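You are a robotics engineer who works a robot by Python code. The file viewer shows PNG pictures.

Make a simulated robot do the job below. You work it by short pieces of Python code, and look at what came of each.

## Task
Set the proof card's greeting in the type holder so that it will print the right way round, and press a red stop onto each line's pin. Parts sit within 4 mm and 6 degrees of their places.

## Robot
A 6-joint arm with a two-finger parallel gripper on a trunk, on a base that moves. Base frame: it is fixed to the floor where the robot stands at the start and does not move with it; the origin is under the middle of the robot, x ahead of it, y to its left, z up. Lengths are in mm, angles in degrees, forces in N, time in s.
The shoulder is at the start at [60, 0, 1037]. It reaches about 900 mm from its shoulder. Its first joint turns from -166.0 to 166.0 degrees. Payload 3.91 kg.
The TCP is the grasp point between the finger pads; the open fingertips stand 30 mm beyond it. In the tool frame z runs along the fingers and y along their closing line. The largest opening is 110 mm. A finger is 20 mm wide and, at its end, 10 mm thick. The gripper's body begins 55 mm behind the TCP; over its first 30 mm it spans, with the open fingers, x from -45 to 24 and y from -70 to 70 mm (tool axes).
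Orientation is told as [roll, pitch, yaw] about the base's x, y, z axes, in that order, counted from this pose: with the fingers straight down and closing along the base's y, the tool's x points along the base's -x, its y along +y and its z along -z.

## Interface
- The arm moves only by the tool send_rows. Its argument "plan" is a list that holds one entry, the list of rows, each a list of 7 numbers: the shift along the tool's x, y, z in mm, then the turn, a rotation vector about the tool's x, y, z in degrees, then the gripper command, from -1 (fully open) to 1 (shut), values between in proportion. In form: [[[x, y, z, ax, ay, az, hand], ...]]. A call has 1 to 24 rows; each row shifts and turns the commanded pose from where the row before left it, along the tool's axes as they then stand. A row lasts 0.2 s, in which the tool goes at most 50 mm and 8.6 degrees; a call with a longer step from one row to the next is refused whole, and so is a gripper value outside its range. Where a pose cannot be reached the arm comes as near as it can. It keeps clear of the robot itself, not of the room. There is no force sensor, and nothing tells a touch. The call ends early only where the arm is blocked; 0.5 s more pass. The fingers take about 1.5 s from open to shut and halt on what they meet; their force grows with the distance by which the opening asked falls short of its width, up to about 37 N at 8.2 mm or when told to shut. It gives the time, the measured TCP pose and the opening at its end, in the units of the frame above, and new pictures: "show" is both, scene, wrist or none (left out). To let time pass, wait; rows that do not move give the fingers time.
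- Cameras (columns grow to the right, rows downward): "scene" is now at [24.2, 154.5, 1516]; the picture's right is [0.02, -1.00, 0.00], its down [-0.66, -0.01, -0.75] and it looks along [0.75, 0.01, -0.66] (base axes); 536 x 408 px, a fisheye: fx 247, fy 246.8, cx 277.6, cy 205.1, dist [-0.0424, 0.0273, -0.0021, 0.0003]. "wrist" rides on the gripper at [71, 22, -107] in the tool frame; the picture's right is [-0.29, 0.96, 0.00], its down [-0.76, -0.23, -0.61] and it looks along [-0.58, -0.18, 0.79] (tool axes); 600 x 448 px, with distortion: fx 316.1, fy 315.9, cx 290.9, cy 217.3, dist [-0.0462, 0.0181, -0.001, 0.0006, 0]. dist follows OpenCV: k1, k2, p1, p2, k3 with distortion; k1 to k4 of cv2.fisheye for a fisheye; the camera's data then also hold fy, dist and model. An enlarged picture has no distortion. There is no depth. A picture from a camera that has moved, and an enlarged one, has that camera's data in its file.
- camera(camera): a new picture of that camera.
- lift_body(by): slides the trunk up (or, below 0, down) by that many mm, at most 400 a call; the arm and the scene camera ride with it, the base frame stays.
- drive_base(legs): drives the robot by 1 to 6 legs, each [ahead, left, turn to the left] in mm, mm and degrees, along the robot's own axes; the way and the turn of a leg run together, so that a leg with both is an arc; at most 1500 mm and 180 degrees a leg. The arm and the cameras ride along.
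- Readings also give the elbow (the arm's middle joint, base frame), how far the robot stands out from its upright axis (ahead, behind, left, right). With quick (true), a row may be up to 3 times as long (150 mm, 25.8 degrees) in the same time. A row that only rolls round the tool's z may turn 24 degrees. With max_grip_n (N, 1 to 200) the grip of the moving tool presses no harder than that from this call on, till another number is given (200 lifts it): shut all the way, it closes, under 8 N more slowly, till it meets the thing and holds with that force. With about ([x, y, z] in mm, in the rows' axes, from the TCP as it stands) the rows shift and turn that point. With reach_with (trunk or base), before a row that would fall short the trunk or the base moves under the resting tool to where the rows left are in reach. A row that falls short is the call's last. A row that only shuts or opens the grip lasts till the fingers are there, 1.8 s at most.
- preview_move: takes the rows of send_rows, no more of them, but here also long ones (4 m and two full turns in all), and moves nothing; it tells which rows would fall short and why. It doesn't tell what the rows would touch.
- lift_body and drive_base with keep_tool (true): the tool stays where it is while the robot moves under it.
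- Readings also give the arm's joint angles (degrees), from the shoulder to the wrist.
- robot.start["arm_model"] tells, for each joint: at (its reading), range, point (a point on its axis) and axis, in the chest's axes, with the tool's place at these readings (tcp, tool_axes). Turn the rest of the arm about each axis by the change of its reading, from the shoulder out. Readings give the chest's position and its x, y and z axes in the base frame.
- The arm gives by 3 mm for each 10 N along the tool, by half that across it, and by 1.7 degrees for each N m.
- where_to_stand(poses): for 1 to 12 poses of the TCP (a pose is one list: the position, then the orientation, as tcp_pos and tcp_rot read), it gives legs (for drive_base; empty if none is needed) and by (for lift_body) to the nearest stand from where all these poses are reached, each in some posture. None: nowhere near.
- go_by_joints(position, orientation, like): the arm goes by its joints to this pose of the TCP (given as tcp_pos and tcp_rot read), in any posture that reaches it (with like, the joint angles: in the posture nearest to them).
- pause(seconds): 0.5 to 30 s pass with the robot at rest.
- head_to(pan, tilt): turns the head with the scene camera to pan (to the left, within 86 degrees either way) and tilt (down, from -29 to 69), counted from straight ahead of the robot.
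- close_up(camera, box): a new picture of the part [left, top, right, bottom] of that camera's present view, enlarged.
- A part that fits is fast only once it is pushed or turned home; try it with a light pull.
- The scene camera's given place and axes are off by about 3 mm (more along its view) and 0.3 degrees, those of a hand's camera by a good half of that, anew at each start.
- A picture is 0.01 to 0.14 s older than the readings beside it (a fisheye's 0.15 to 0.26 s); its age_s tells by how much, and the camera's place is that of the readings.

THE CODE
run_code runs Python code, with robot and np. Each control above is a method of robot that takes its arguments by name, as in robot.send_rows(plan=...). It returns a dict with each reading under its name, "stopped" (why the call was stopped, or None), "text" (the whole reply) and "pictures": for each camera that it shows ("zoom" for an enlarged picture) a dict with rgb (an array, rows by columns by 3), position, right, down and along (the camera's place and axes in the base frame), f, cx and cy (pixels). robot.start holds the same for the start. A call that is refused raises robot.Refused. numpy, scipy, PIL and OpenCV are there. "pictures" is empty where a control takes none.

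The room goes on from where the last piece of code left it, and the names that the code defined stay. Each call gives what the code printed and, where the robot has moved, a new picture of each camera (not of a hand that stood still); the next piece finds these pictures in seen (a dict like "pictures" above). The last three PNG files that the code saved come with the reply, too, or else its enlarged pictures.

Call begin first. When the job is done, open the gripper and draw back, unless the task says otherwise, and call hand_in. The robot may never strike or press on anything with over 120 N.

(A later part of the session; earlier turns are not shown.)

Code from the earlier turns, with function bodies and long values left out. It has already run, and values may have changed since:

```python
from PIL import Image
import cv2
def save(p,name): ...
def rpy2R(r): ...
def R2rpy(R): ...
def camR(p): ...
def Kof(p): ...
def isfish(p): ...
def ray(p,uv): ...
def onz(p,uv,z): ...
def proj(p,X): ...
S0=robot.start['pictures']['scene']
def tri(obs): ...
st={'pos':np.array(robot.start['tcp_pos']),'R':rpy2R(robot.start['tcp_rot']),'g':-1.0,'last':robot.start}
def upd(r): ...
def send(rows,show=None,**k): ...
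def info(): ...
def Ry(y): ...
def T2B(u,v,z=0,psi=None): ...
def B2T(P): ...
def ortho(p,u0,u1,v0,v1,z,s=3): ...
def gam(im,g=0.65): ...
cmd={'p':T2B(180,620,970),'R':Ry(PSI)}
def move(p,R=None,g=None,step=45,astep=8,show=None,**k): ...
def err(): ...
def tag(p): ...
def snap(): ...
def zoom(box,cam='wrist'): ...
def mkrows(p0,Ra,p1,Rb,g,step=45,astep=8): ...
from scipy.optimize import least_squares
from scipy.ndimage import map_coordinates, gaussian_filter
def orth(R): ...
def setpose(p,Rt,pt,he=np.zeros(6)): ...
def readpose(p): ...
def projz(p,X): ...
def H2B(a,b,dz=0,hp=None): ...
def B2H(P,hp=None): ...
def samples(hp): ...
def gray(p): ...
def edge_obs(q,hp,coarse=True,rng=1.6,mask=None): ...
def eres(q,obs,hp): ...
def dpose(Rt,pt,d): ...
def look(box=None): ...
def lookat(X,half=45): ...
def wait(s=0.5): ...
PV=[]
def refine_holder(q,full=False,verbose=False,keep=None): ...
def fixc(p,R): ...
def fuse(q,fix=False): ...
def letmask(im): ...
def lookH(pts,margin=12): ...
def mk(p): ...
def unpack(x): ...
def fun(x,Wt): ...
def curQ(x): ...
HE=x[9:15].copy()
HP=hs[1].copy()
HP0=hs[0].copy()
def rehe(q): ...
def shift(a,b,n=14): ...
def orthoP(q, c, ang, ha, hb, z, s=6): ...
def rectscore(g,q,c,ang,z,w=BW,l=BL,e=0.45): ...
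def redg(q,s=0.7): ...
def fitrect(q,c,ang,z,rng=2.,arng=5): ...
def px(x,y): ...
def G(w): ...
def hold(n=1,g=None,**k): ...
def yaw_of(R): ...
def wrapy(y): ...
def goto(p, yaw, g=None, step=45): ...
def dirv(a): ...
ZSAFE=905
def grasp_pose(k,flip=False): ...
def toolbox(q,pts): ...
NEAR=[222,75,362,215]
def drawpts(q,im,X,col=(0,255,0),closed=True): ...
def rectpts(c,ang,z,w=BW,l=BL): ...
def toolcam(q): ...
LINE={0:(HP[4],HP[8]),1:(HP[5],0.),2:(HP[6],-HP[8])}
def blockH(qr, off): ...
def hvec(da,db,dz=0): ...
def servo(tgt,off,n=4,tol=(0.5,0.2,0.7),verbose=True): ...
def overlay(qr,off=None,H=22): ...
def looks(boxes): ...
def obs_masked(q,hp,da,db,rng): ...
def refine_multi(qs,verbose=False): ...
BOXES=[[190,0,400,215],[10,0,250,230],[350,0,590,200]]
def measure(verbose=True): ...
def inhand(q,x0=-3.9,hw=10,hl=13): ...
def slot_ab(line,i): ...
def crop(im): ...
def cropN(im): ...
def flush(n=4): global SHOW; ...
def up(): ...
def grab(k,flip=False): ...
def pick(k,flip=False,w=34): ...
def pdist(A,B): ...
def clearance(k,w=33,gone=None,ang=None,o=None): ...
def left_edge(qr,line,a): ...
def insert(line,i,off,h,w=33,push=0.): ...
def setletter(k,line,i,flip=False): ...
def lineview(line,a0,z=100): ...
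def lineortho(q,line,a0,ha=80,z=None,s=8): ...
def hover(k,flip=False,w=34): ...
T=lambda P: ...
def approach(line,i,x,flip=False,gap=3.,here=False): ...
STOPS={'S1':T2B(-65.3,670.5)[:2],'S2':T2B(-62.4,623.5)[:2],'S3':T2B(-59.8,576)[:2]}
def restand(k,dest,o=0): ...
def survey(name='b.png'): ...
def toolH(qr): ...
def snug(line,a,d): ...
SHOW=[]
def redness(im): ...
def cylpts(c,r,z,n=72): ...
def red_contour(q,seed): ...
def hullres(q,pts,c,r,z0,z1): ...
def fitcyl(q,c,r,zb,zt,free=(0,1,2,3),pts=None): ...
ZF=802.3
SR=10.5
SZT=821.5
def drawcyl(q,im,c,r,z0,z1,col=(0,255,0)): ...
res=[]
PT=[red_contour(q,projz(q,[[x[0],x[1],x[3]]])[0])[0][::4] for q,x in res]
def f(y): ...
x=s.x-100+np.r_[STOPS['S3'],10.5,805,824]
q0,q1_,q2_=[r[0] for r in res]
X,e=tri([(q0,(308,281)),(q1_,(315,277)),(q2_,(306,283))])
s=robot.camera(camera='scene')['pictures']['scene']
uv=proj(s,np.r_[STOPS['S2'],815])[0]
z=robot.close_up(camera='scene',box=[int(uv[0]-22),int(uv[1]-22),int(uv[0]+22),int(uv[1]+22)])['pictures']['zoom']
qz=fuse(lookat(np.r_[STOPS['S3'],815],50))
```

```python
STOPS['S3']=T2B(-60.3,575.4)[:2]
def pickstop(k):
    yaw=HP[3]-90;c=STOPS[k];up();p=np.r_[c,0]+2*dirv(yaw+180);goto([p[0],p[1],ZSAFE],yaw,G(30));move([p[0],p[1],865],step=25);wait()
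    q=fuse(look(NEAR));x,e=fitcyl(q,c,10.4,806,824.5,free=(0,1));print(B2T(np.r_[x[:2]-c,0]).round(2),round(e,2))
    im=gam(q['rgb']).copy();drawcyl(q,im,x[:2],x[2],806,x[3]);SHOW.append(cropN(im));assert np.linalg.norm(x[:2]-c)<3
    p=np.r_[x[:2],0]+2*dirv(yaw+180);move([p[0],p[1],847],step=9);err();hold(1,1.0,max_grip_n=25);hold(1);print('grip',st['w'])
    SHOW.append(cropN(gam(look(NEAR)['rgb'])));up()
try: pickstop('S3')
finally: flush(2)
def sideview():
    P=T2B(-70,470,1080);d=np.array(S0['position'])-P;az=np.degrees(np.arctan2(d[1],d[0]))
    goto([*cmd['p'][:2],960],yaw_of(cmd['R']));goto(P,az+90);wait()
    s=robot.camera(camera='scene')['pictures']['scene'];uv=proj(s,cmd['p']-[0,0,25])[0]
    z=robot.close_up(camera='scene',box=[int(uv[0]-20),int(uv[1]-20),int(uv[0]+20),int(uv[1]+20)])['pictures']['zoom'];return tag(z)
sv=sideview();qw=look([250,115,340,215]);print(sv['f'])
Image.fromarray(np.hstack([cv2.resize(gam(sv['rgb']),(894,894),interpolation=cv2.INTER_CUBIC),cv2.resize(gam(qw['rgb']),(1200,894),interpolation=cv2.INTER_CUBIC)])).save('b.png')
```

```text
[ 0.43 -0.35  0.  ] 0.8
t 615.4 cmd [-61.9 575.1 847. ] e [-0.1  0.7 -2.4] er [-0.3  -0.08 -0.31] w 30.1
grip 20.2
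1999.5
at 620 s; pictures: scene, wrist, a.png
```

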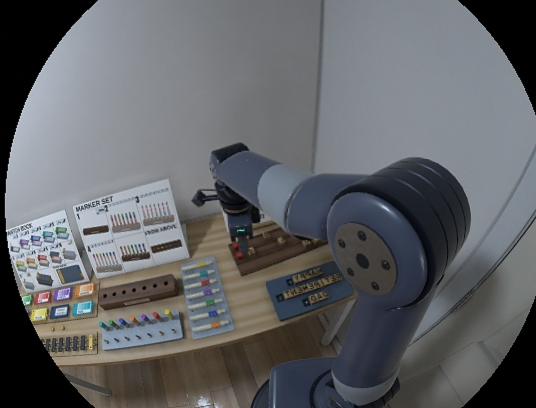

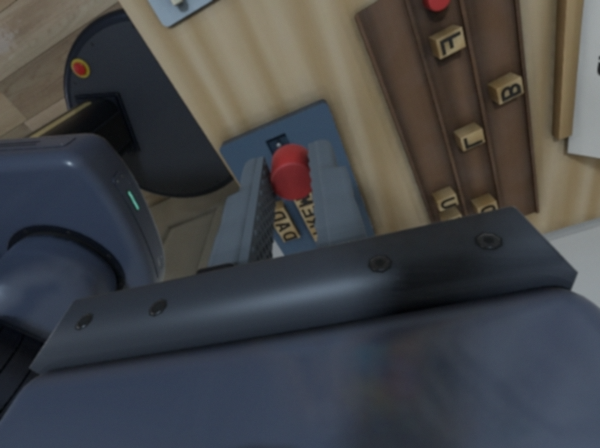

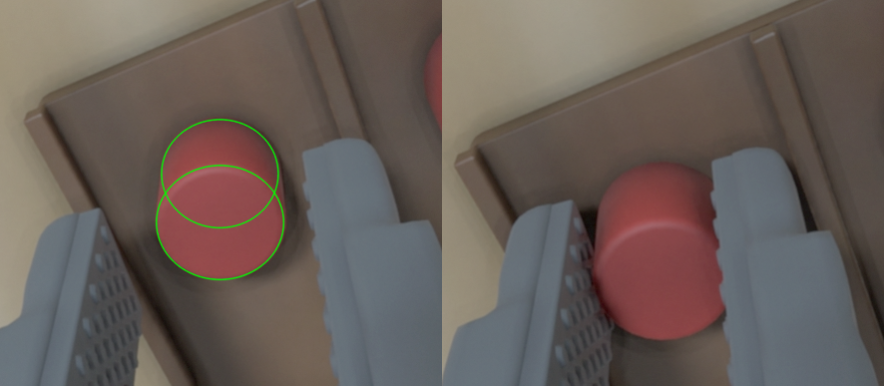

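View /workdir/runs/start0/b.png

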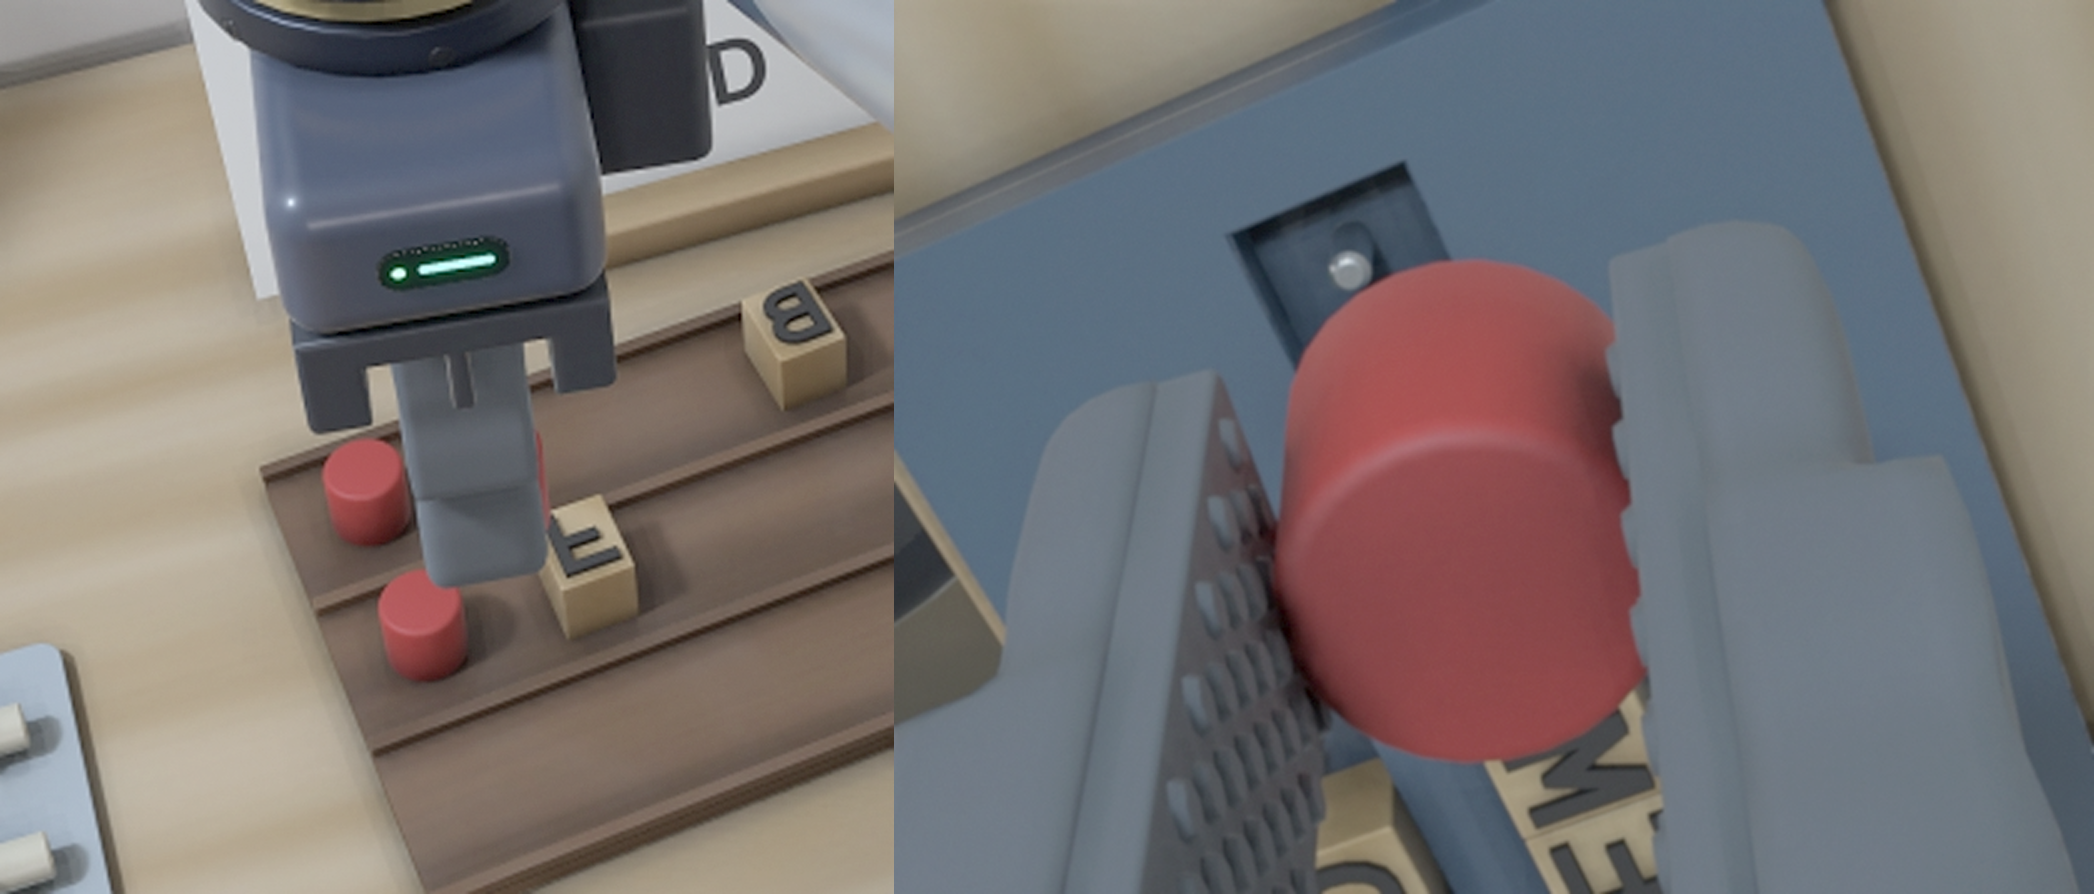

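```python
def stop_pts(q):
    tc=toolcam(q);pts,m=red_contour(q,projz(tc,[[-2,0,23]])[0])
    a=projz(tc,[[-10,9.3,30],[10,9.3,30],[10,9.3,10]]);lim=a[0]
    d=np.c_[(pts-[tc['cx'],tc['cy']])/tc['f'],np.ones(len(pts))]@camR(tc).T;X=tc['position']+d*((28-tc['position'][2])/d[:,2])[:,None]
    return tc,pts[X[:,1]<6.5]
def fitheld(q,x0,free):
    tc,pts=stop_pts(q);x0=np.array(x0,float);fr=list(free);pts=pts[::3]
    def f(y):
        x=x0.copy();x[fr]+=y-100;return hullres(tc,pts,x[:2],x[2],x[3],x[4])
    s=least_squares(f,np.full(len(fr),100.),diff_step=3e-4,loss='soft_l1');x=x0.copy();x[fr]+=s.x-100
    return x,float(np.median(abs(s.fun)))
for x_ in(-.8,-1.3,-1.8,-2.3,-2.8):
    x,e=fitheld(qw,[x_,0,10.4,42,22],(1,2,3,4));print(x.round(2),round(e,2))
x,e=fitheld(qw,[-1.5,0,10.4,42,22],(1,2,3,4))
im=gam(qw['rgb']).copy();tc=toolcam(qw);drawcyl(tc,im,x[:2],x[2],x[3],x[4])
for sg in(1,-1):
    w=st['w']/2+.4;drawpts(tc,im,np.array([[10,sg*w,30],[-10,sg*w,30],[-10,sg*w,10],[10,sg*w,10]]),(255,255,0))
Image.fromarray(cv2.resize(im,None,fx=2,fy=2,interpolation=cv2.INTER_CUBIC)).save('c.png')
```

```text
[-0.8   0.18 10.23 37.48 19.04] 0.68
[-1.3   0.04 10.3  38.48 19.9 ] 0.68
[-1.8  -0.11 10.37 39.48 20.77] 0.68
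[-2.3  -0.25 10.44 40.47 21.64] 0.68
[-2.8  -0.4  10.51 41.47 22.51] 0.68
at 620 s; pictures: c.png
```

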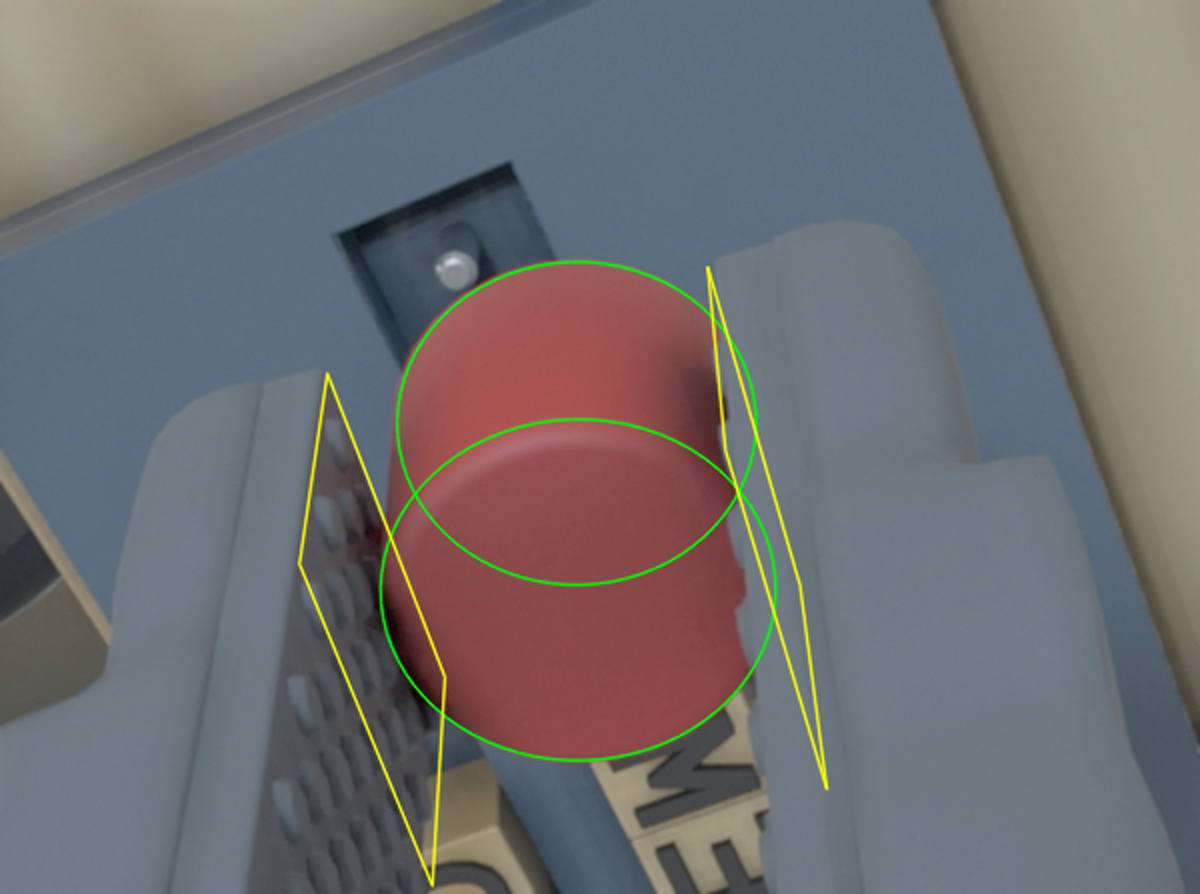

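```python
HPn=HP.copy();HP=HP0.copy()
PR=[refine_holder(rehe(p)) for p in PV]
X,e=tri([(PR[0],(315.5,255)),(PR[1],(299,240.5)),(PR[2],(296.5,251))]);pn=B2H(X);print('pin top',pn.round(2),e,'from end',pn[0]+HP[6]/2)
HP=HPn.copy()
PINA=pn[0]+HP[6]/2
def pin_ab(line): L,b=LINE[line];return -L/2+PINA,b
soff=np.array([-1.65,-0.05,40.5])
a,b=pin_ab(0)
goto([*H2B(a+soff[0]+0,b)[:2],ZSAFE+20],HP[3]-90);move(H2B(a+soff[0],b,soff[2]+24),step=25);wait()
qr=measure(True);print(blockH(qr,soff),a,b)
def soverlay(qr,line):
    im=overlay(qr);a,b=pin_ab(line);drawpts(qr,im,cylpts(H2B(a,b),2,HP[2]+1.5),(255,255,0));return im
qz=look([240,90,340,190]);c=setpose(qz['raw'],qr['Rt'],qr['pt'],HE)
Image.fromarray(cv2.resize(soverlay(c,0),None,fx=2,fy=2,interpolation=cv2.INTER_CUBIC)).save('a.png')
```

```text
pin top [-30.42 -43.81   1.56] [np.float64(0.1), np.float64(0.1), np.float64(0.1)] from end 11.438915473538216
   fit 104 61 0.01 [ 1.01 -0.87 -0.69 -0.02 -0.04 -0.05]
(array([-49.07982272,  44.16501428,  22.90751814]), np.float64(-0.06842158183410163)) -50.5386369380373 43.913571744643015
at 623 s; pictures: scene, wrist, a.png
```

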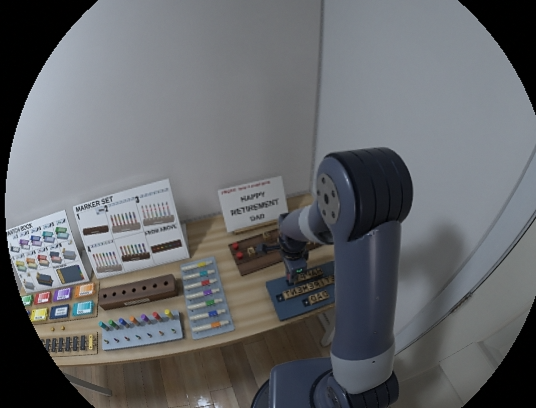

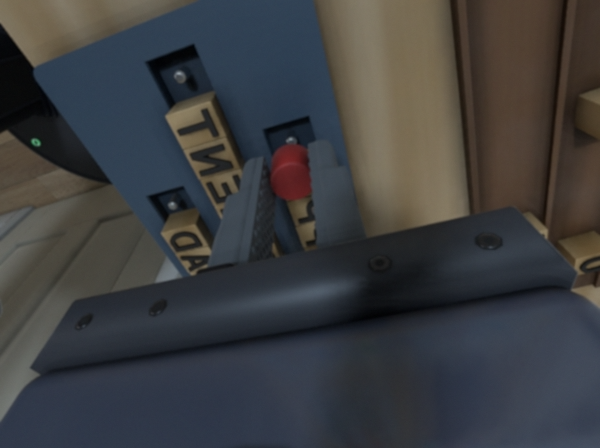

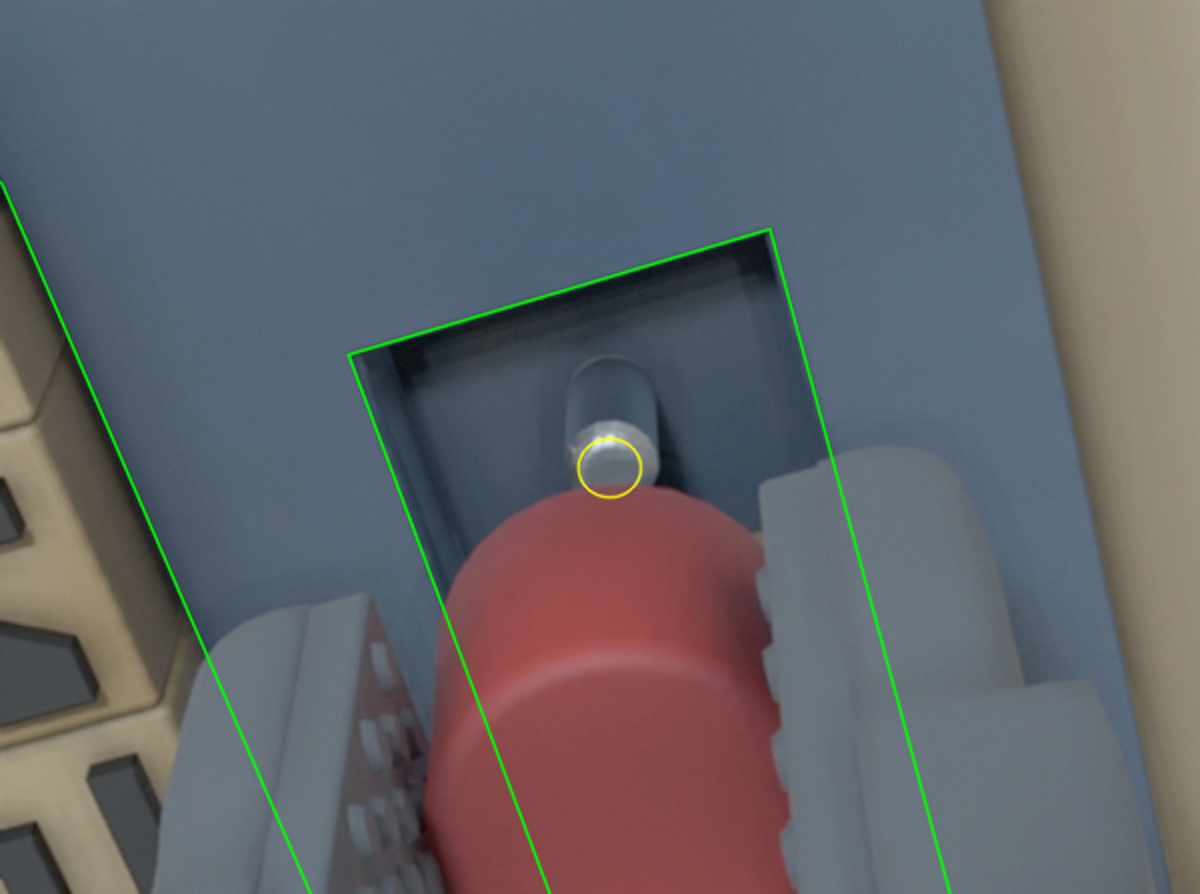

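```python
def sstate(show=False,line=0):
    qr=measure(False);h,_=blockH(qr,soff);x,e=fitheld(qr,[soff[0],-.05,10.37,39.3,20.6],(0,1))
    print('  stop',h.round(2),'cmdz',round(cmd['p'][2]-HP[2]-soff[2],1),'inhand',x[:2].round(2),round(e,2),'w',st['w'],'n',qr['info']['n'])
    if show: SHOW.append(crop(overlay(qr)))
    return h
def centre(line,z,n=5,tol=.35):
    a,b=pin_ab(line)
    for it in range(n):
        h=sstate();e=np.array([a,b,z])-h
        assert abs(e[:2]).max()<3.5
        if (abs(e[:2]).max()<tol and abs(e[2])<1.2) or it==n-1: return h
        move(cmd['p']+hvec(e[0]*.8,e[1]*.8,e[2] if abs(e[2])>.8 else 0),step=6);wait()
try:
    h=centre(0,13,2,.6);h=centre(0,4.5)
    move(cmd['p']+hvec(a-h[0],b-h[1],-2.5-h[2]),step=2.5);wait();h=sstate(True)
finally: flush(2)
```

```text
stop [-49.08  44.17  22.91] cmdz 24.0 inhand [-1.77 -0.12] 0.59 w 20.2 n 102
  stop [-50.1   43.85  12.9 ] cmdz 14.1 inhand [-1.97 -0.07] 0.72 w 20.2 n 93
  stop [-50.1   43.85  12.9 ] cmdz 14.1 inhand [-1.99 -0.07] 0.66 w 20.2 n 93
  stop [-50.97  43.8    4.14] cmdz 5.7 inhand [-1.87 -0.05] 0.82 w 20.2 n 67
  stop [-50.95  43.79   4.12] cmdz 5.7 inhand [-1.82 -0.05] 0.89 w 20.2 n 67
  stop [-50.95  43.79   4.11] cmdz 5.7 inhand [-1.85 -0.09] 0.9 w 20.2 n 67
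  stop [-50.12  43.68   3.97] cmdz 5.7 inhand [-1.99 -0.05] 1.0 w 20.2 n 66
  stop [-50.3   44.13  -1.4 ] cmdz -0.8 inhand [-1.52  0.01] 1.02 w 20.2 n 57
at 630 s; pictures: scene, wrist, a.png
```

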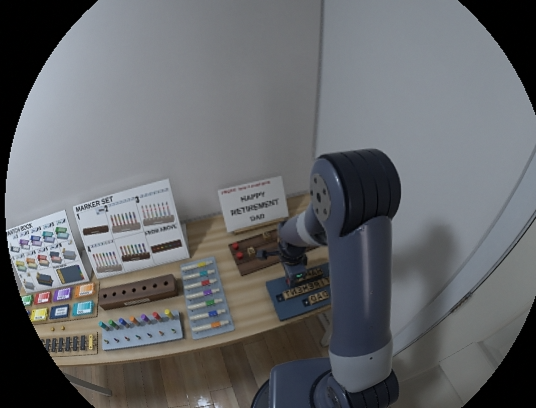

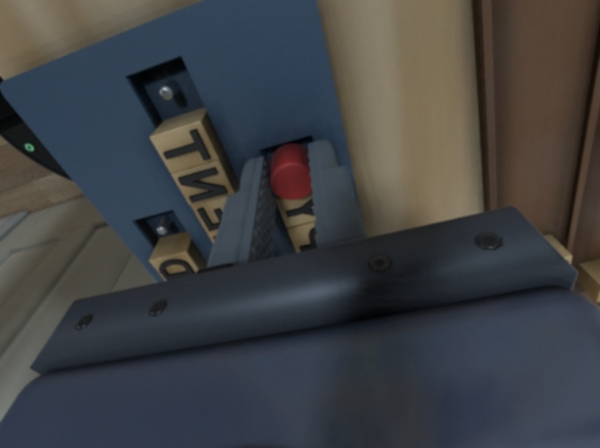

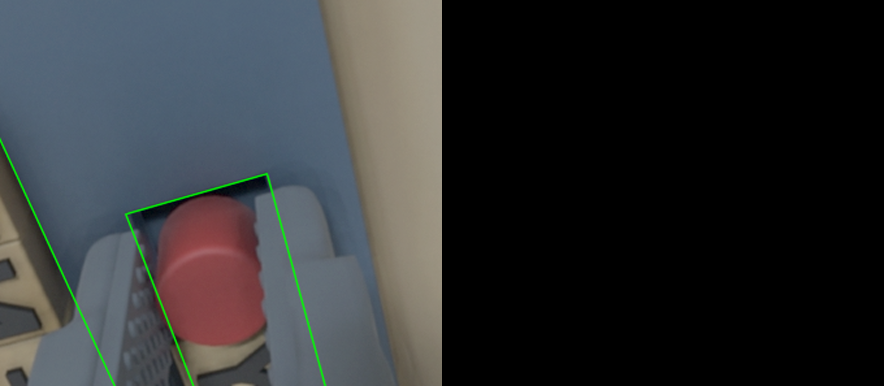

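```python
try:
    for i in range(3):
        move(cmd['p']+hvec(0,0,-2.5),step=2.5);wait();h=sstate(True)
finally: flush(3)
```

```text
stop [-50.3   44.14  -3.46] cmdz -3.3 inhand [-1.59 -0.06] 0.7 w 20.2 n 52
  stop [-50.27  44.05  -4.87] cmdz -5.8 inhand [-1.81 -0.07] 0.91 w 20.2 n 52
  stop [-50.3   44.1   -6.06] cmdz -8.3 inhand [-2.   -0.15] 1.16 w 20.2 n 52
at 633 s; pictures: scene, wrist, a.png
```

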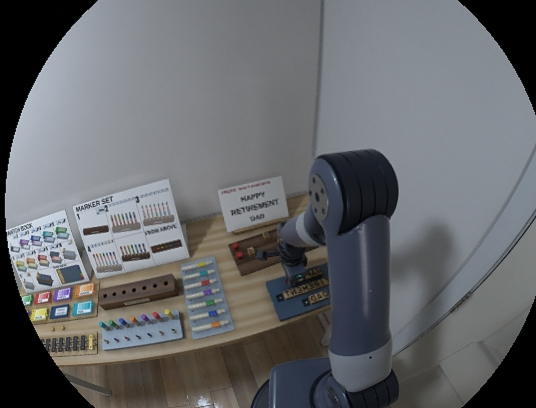

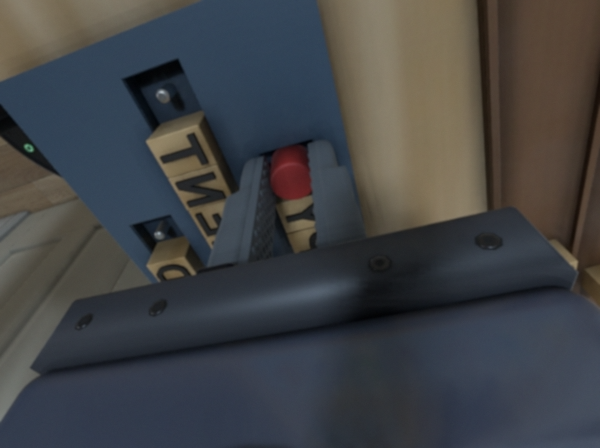

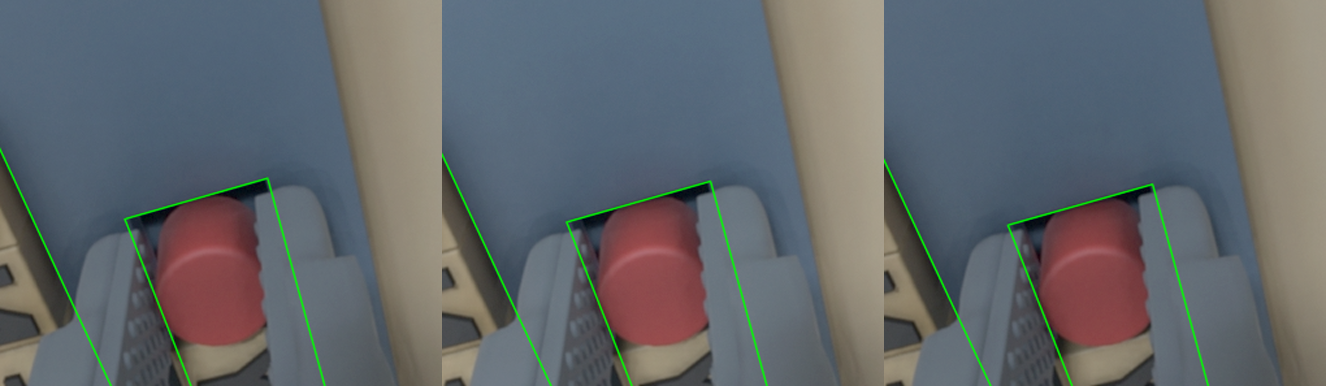

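```python
try:
    for i in range(4):
        move(cmd['p']+hvec(0,0,-2.2),step=2.5);wait();h=sstate(True)
        if h[2]<-10: break
finally: flush(4)
```

```text
stop [-50.37  44.07  -8.7 ] cmdz -10.5 inhand [-2.09 -0.23] 1.49 w 20.2 n 50
  stop [-50.35  44.03  -8.83] cmdz -12.7 inhand [-2.11 -0.17] 1.33 w 20.2 n 50
  stop [-50.33  43.98  -9.01] cmdz -14.9 inhand [-2.08 -0.2 ] 1.5 w 20.2 n 49
  stop [-50.17  42.99 -11.6 ] cmdz -17.1 inhand [-2.11 -0.18] 1.4 w 20.2 n 30
at 637 s; pictures: scene, wrist, a.png
```

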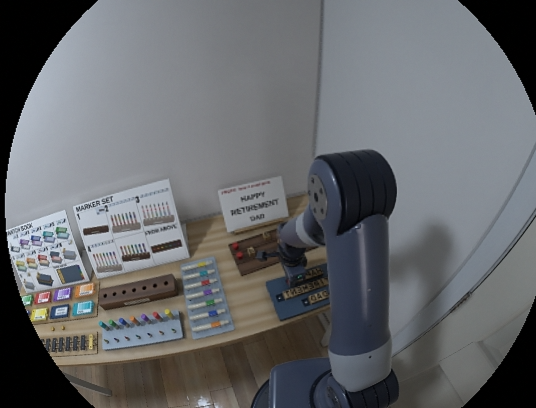

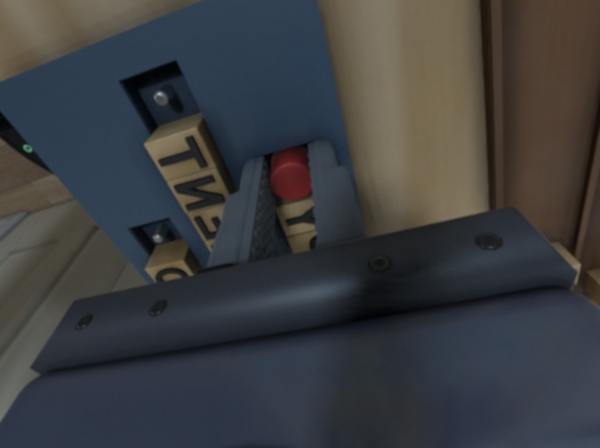

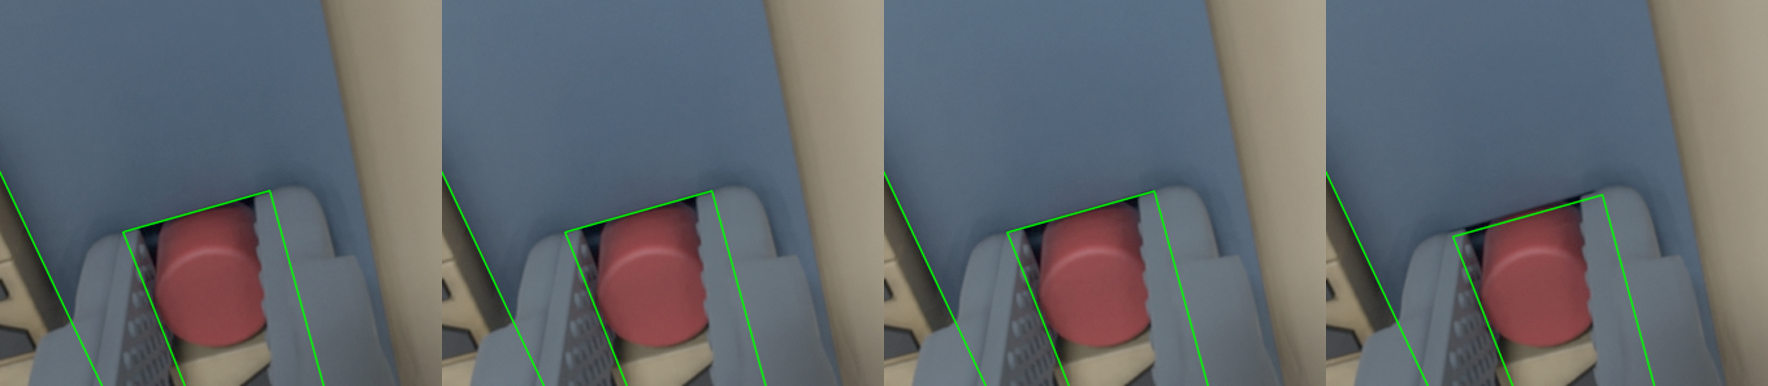

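```python
def cmdto(a,b,tipz): return H2B(a,b,tipz+30)
def tipstate(txt=''):
    qr=measure(False);h=toolH(qr)-[0,0,30];print('  tip',h.round(2),'cmd',round(cmd['p'][2]-HP[2]-30,1),'read',round(st['pos'][2]-HP[2]-30,1),'n',qr['info']['n'],txt);return h,qr
def stop_top(qr,line):
    # far top edge of the stop against the letter behind it -> top height, the axis being on the pin
    a,b=pin_ab(line);R=gaussian_filter(redness(qr['rgb']),.7);zs=np.arange(5,20,.05);t=np.radians(np.linspace(-35,15,11))
    Zz,Tt=np.meshgrid(zs,t,indexing='ij');uv=projz(qr,H2B(a+10.37*np.cos(Tt.ravel()),b+10.37*np.sin(Tt.ravel()),Zz.ravel()))
    P=map_coordinates(R,[uv[:,1],uv[:,0]],order=1).reshape(Zz.shape).mean(1);D=P[:-20]-P[20:];return round(float(zs[D.argmax()+10]),2)
try:
    move(cmd['p']+hvec(0,0,9.6),step=5);wait();sstate()
    hold(1,G(29));hold(1);move(cmd['p']+hvec(-2,0,20),step=10);wait();h,qr=tipstate();print('top',stop_top(qr,0));SHOW.append(crop(overlay(qr)))
    hold(1,1.0,max_grip_n=25);hold(1);print(st['w'])
    a,b=pin_ab(0);move(cmd['p']+hvec(a-4-h[0],b-h[1],14-h[2]),step=5);wait();h,qr=tipstate()
    for i in range(5):
        move(cmd['p']+hvec(0,0,-3),step=3);wait();h,qr=tipstate()
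    SHOW.append(crop(overlay(qr)))
    move(cmd['p']+hvec(0,0,25),step=8);hold(1,G(29));hold(1);wait();h,qr=tipstate();print('top',stop_top(qr,0));SHOW.append(crop(overlay(qr)))
finally: flush(3)
```

```text
stop [-50.39  44.14  -8.5 ] cmdz -7.5 inhand [-2.07 -0.19] 1.42 w 20.2 n 50
  tip [-54.33  44.15  21.06] cmd 23.0 read 21.9 n 72 
top 12.15
0.0
  tip [-54.92  44.09  14.28] cmd 16.0 read 13.3 n 63 
  tip [-55.04  43.81  13.37] cmd 13.0 read 13.6 n 62 
  tip [-54.98  43.87  12.66] cmd 10.0 read 11.6 n 60 
  tip [-54.99  43.76  12.34] cmd 7.0 read 11.6 n 59 
  tip [-54.91  43.71  11.96] cmd 4.0 read 11.6 n 57 
  tip [-54.49  42.16   7.37] cmd 1.0 read 11.5 n 33 
  tip [-54.82  43.63  23.93] cmd 26.0 read 23.1 n 76 
top 10.75
at 651 s; pictures: scene, wrist, a.png
```

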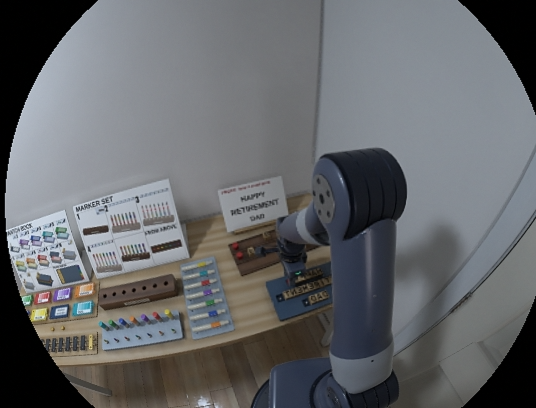

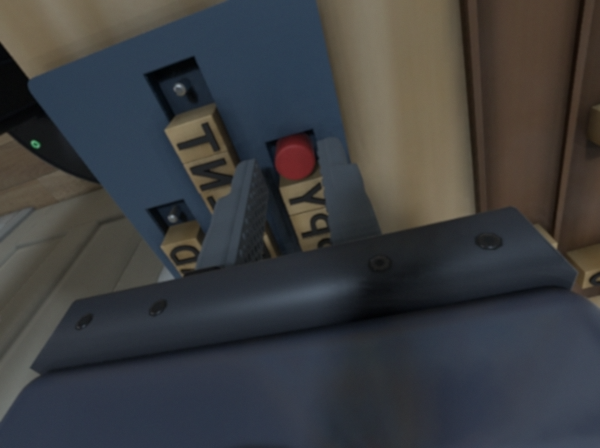

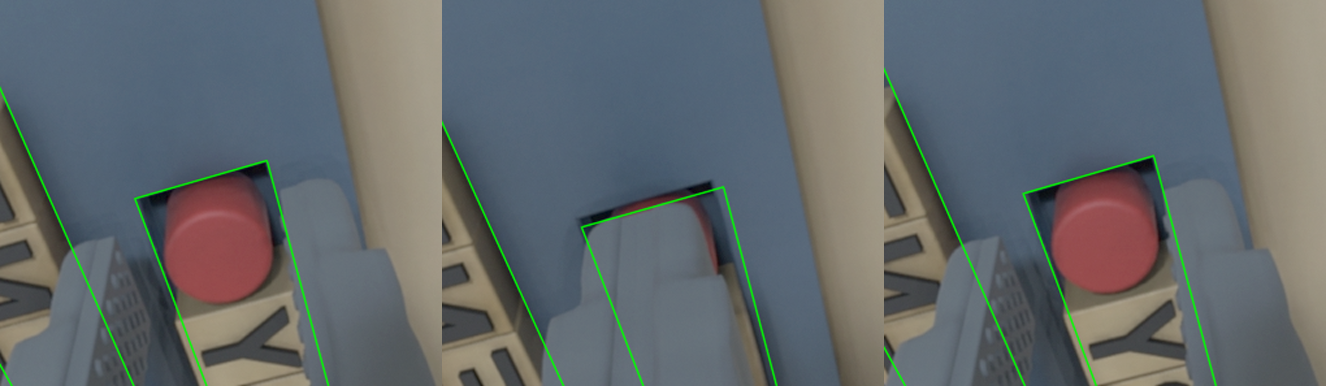

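```python
def pickstop(k,z=849):
    yaw=HP[3]-90;c=STOPS[k];up();p=np.r_[c,0]+2*dirv(yaw+180);goto([p[0],p[1],ZSAFE],yaw,G(30));move([p[0],p[1],865],step=25);wait()
    q=fuse(look(NEAR));x,e=fitcyl(q,c,10.4,806,824.5,free=(0,1));print(B2T(np.r_[x[:2]-c,0]).round(2),round(e,2))
    im=gam(q['rgb']).copy();drawcyl(q,im,x[:2],x[2],806,x[3]);SHOW.append(cropN(im));assert np.linalg.norm(x[:2]-c)<3
    p=np.r_[x[:2],0]+2*dirv(yaw+180);move([p[0],p[1],z],step=9);hold(1,1.0,max_grip_n=25);hold(1);print('grip',st['w']);assert 19<st['w']<21.5
    up()
def sstate(show=False):
    qr=measure(False);h,_=blockH(qr,soff)
    print('  stop',h.round(2),'cmdz',round(cmd['p'][2]-HP[2]-soff[2],1),'readz',round(st['pos'][2]-HP[2]-soff[2],1),'w',st['w'],'n',qr['info']['n'])
    if show: SHOW.append(crop(overlay(qr)))
    return h
def overpin(line):
    global soff
    a,b=pin_ab(line);goto([*H2B(a-1.7,b)[:2],ZSAFE],HP[3]-90);move(H2B(a-1.7,b,42.5+24),step=25);wait()
    qr=measure(True);inf=qr['info'];assert inf['n']>25 and inf['res']<.2 and abs(inf['d'][:3]).max()<2.5
    qw=look([250,115,340,215])
    x1,e1=fitheld(qw,[-1.8,-.08,10.37,41.3,22.6],(0,2,3,4));x2,e2=fitheld(qw,[-1.8,-.08,10.37,41.3,22.6],(0,1,2,3));print('held',x1.round(2),round(e1,2),x2.round(2),round(e2,2))
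    x=(x1+x2)/2;soff=np.array([x[0]+.2,-.1,x[3]+1.2]);print('soff',soff.round(2))
    qz=look([240,90,340,190]);c=setpose(qz['raw'],qr['Rt'],qr['pt'],HE);SHOW.append(cropN(soverlay(c,line)))
try:
    pickstop('S2');overpin(1)
    a,b=pin_ab(1);h=centre(1,13,2,.6);h=centre(1,4.5)
    move(cmd['p']+hvec(a-h[0],b-h[1],-2.5-h[2]),step=2.5);wait();h=sstate(True)
finally: flush(3)
```

```text
[ 0.44 -0.39  0.  ] 0.85
grip 20.2
   fit 35 28 0.04 [ 0.18 -1.04 -0.27 -0.01  0.   -0.03]
held [-1.32 -0.08 10.26 41.27 22.38] 0.4 [-1.44 -0.12 10.28 41.53 22.6 ] 0.4
soff [-1.18 -0.1  42.6 ]
  stop [-99.97  -0.38  22.48] cmdz 23.9 readz 21.6 w 20.2 n 33
  stop [-101.47   -0.08   13.13] cmdz 14.4 readz 11.4 w 20.2 n 33
  stop [-101.47   -0.08   13.14] cmdz 14.4 readz 11.4 w 20.2 n 34
  stop [-101.91    0.19    5.41] cmdz 5.8 readz 5.9 w 20.2 n 15
  stop [-100.93    0.12    3.92] cmdz 4.9 readz 4.1 w 20.2 n 16
  stop [-101.19    0.03   -0.98] cmdz -1.5 readz -0.3 w 20.2 n 12
at 666 s; pictures: scene, wrist, a.png
```

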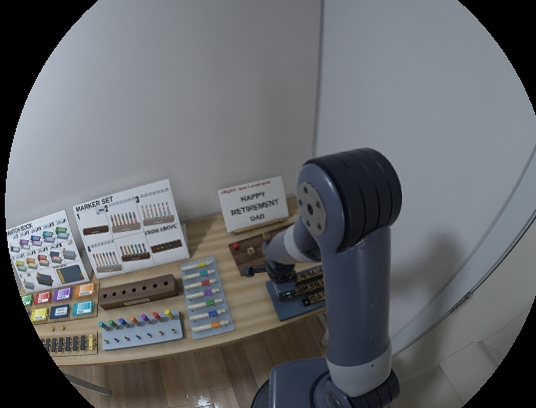

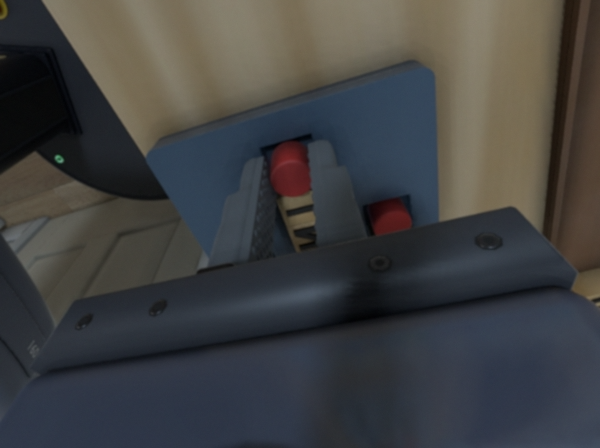

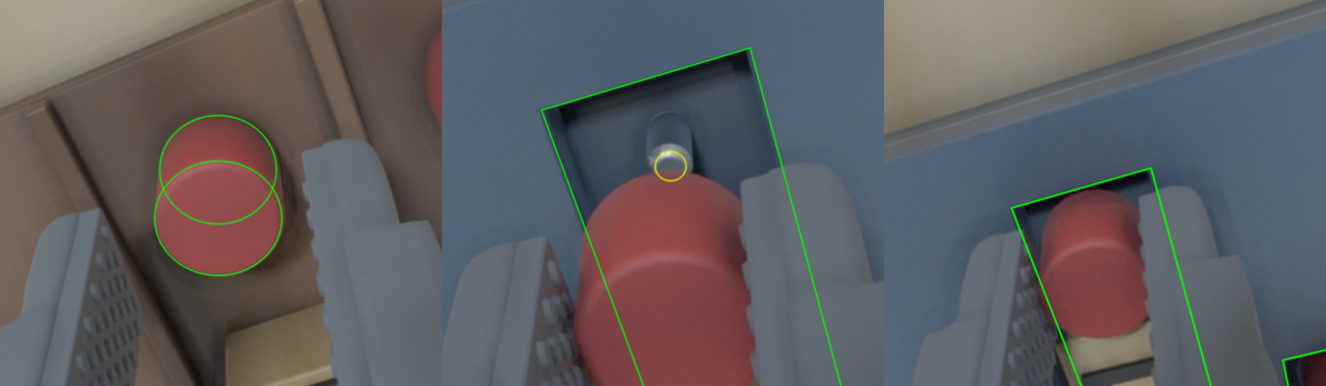

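```python
try:
    for i in range(6):
        move(cmd['p']+hvec(0,0,-2.4),step=2.5);wait();h=sstate(True)
        lag=st['pos'][2]-cmd['p'][2]
        if lag>6.5: break
finally: flush(3)
```

```text
stop [-101.27   -0.09   -3.5 ] cmdz -3.9 readz -4.3 w 20.2 n 9
  stop [-100.89    0.13   -4.86] cmdz -6.3 readz -5.1 w 20.2 n 8
  stop [-101.07    0.01   -7.3 ] cmdz -8.7 readz -8.3 w 20.2 n 5
  stop [-100.64    0.09   -9.49] cmdz -11.1 readz -10.5 w 20.2 n 8
  stop [-100.13    0.18  -10.96] cmdz -13.5 readz -9.5 w 20.2 n 8
  stop [-101.67   -0.18  -13.4 ] cmdz -15.9 readz -11.0 w 20.2 n 0
at 672 s; pictures: scene, wrist, a.png
```

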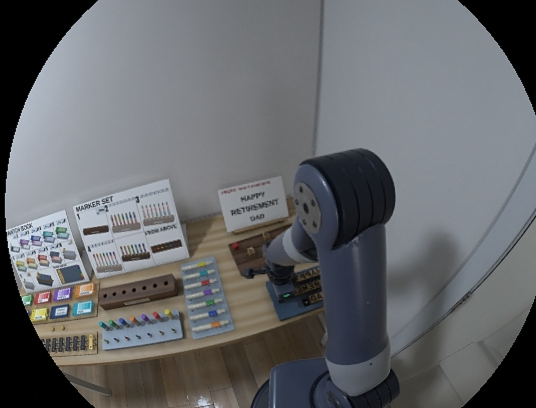

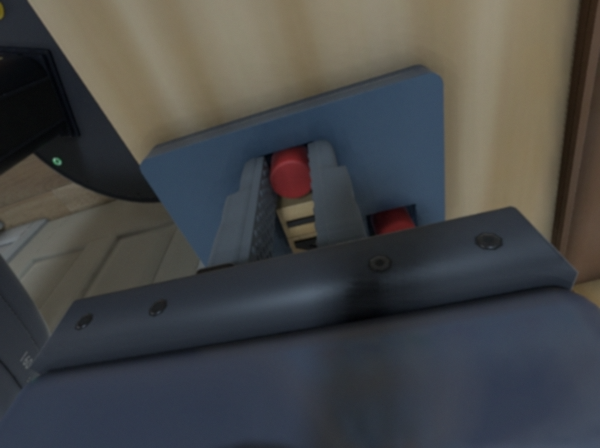

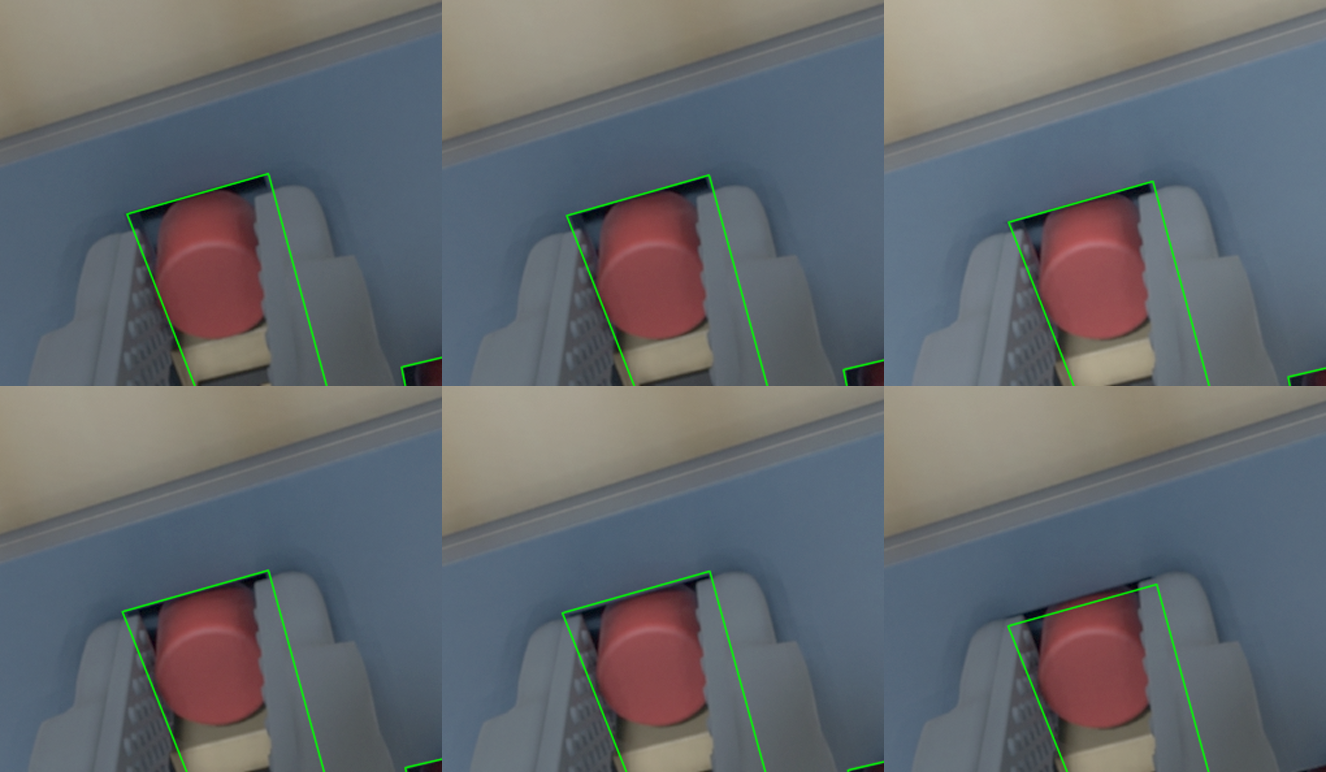

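```python
def presstop(line):
    a,b=pin_ab(line)
    hold(1,G(29));hold(1);move(cmd['p']+hvec(-2,0,20),step=10);wait();h,qr=tipstate();print('top',stop_top(qr,line));SHOW.append(crop(overlay(qr)))
    hold(1,1.0,max_grip_n=25);hold(1)
    move(cmd['p']+hvec(a-3.5-h[0],b-h[1],14.5-h[2]),step=5);wait();z0=cmd['p'][2]
    for i in range(5):
        move(cmd['p']+hvec(0,0,-2.8),step=3);wait();print('  cmd',round(cmd['p'][2]-HP[2]-30,1),'read',round(st['pos'][2]-HP[2]-30,1))
    SHOW.append(crop(gam(look(BOXES[0])['rgb'])))
    move(cmd['p']+hvec(0,0,24),step=8);hold(1,G(29));hold(1);wait();h,qr=tipstate();print('top',stop_top(qr,line));SHOW.append(crop(overlay(qr)))
try:
    move(cmd['p']+hvec(0,0,5.5),step=3);wait();presstop(1)
finally: flush(3)
```

```text
tip [-104.57    0.05   21.27] cmd 22.2 read 20.3 n 18 
top 10.85
  cmd 12.6 read 12.1
  cmd 9.8 read 12.1
  cmd 7.0 read 12.0
  cmd 4.2 read 12.0
  cmd 1.4 read 11.9
  tip [-105.47   -0.15   23.8 ] cmd 25.4 read 22.8 n 14 
top 10.9
at 687 s; pictures: scene, wrist, a.png
```

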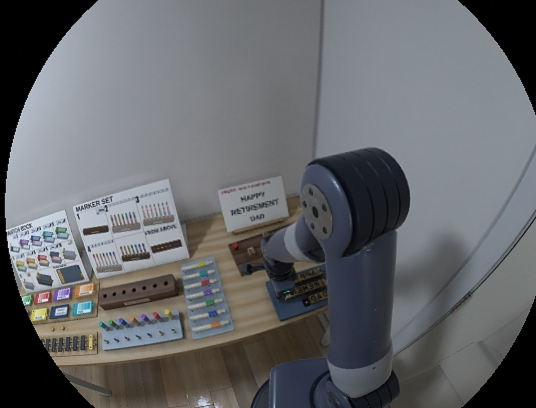

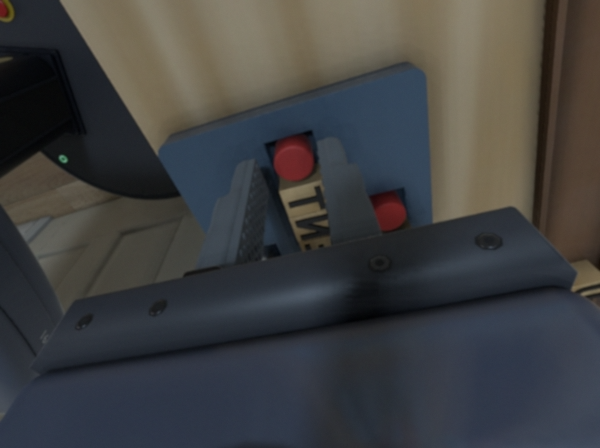

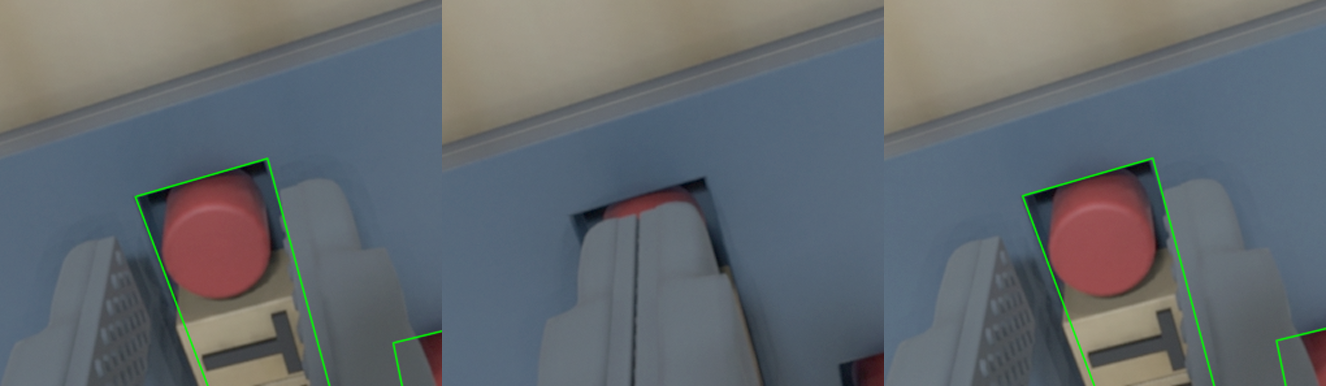

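```python
try:
    pickstop('S1');overpin(2)
    a,b=pin_ab(2);h=centre(2,13,2,.6);h=centre(2,4.5)
    move(cmd['p']+hvec(a-h[0],b-h[1],-2.5-h[2]),step=2.5);wait();h=sstate(True)
finally: flush(3)
```

```text
[ 0.3  -0.29  0.  ] 0.67
grip 20.1
   fit 84 32 0.03 [-0.11  1.06 -1.29  0.01 -0.01 -0.03]
held [-1.33 -0.08 10.48 42.2  23.83] 0.48 [-0.64  0.12 10.38 40.79 22.6 ] 0.48
soff [-0.79 -0.1  42.69]
  stop [-33.12 -43.08  22.46] cmdz 23.8 readz 22.9 w 20.1 n 77
  stop [-29.74 -43.76  12.56] cmdz 14.3 readz 12.6 w 20.1 n 77
  stop [-29.74 -43.77  12.57] cmdz 14.3 readz 12.6 w 20.1 n 75
  stop [-31.13 -44.32   4.62] cmdz 6.3 readz 5.6 w 20.1 n 55
  stop [-29.62 -44.43   4.4 ] cmdz 6.3 readz 3.6 w 20.1 n 55
  stop [-30.26 -43.61   4.88] cmdz 6.3 readz 5.2 w 20.1 n 55
  stop [-30.55 -43.62  -2.34] cmdz -1.1 readz -2.8 w 20.1 n 37
at 704 s; pictures: scene, wrist, a.png
```

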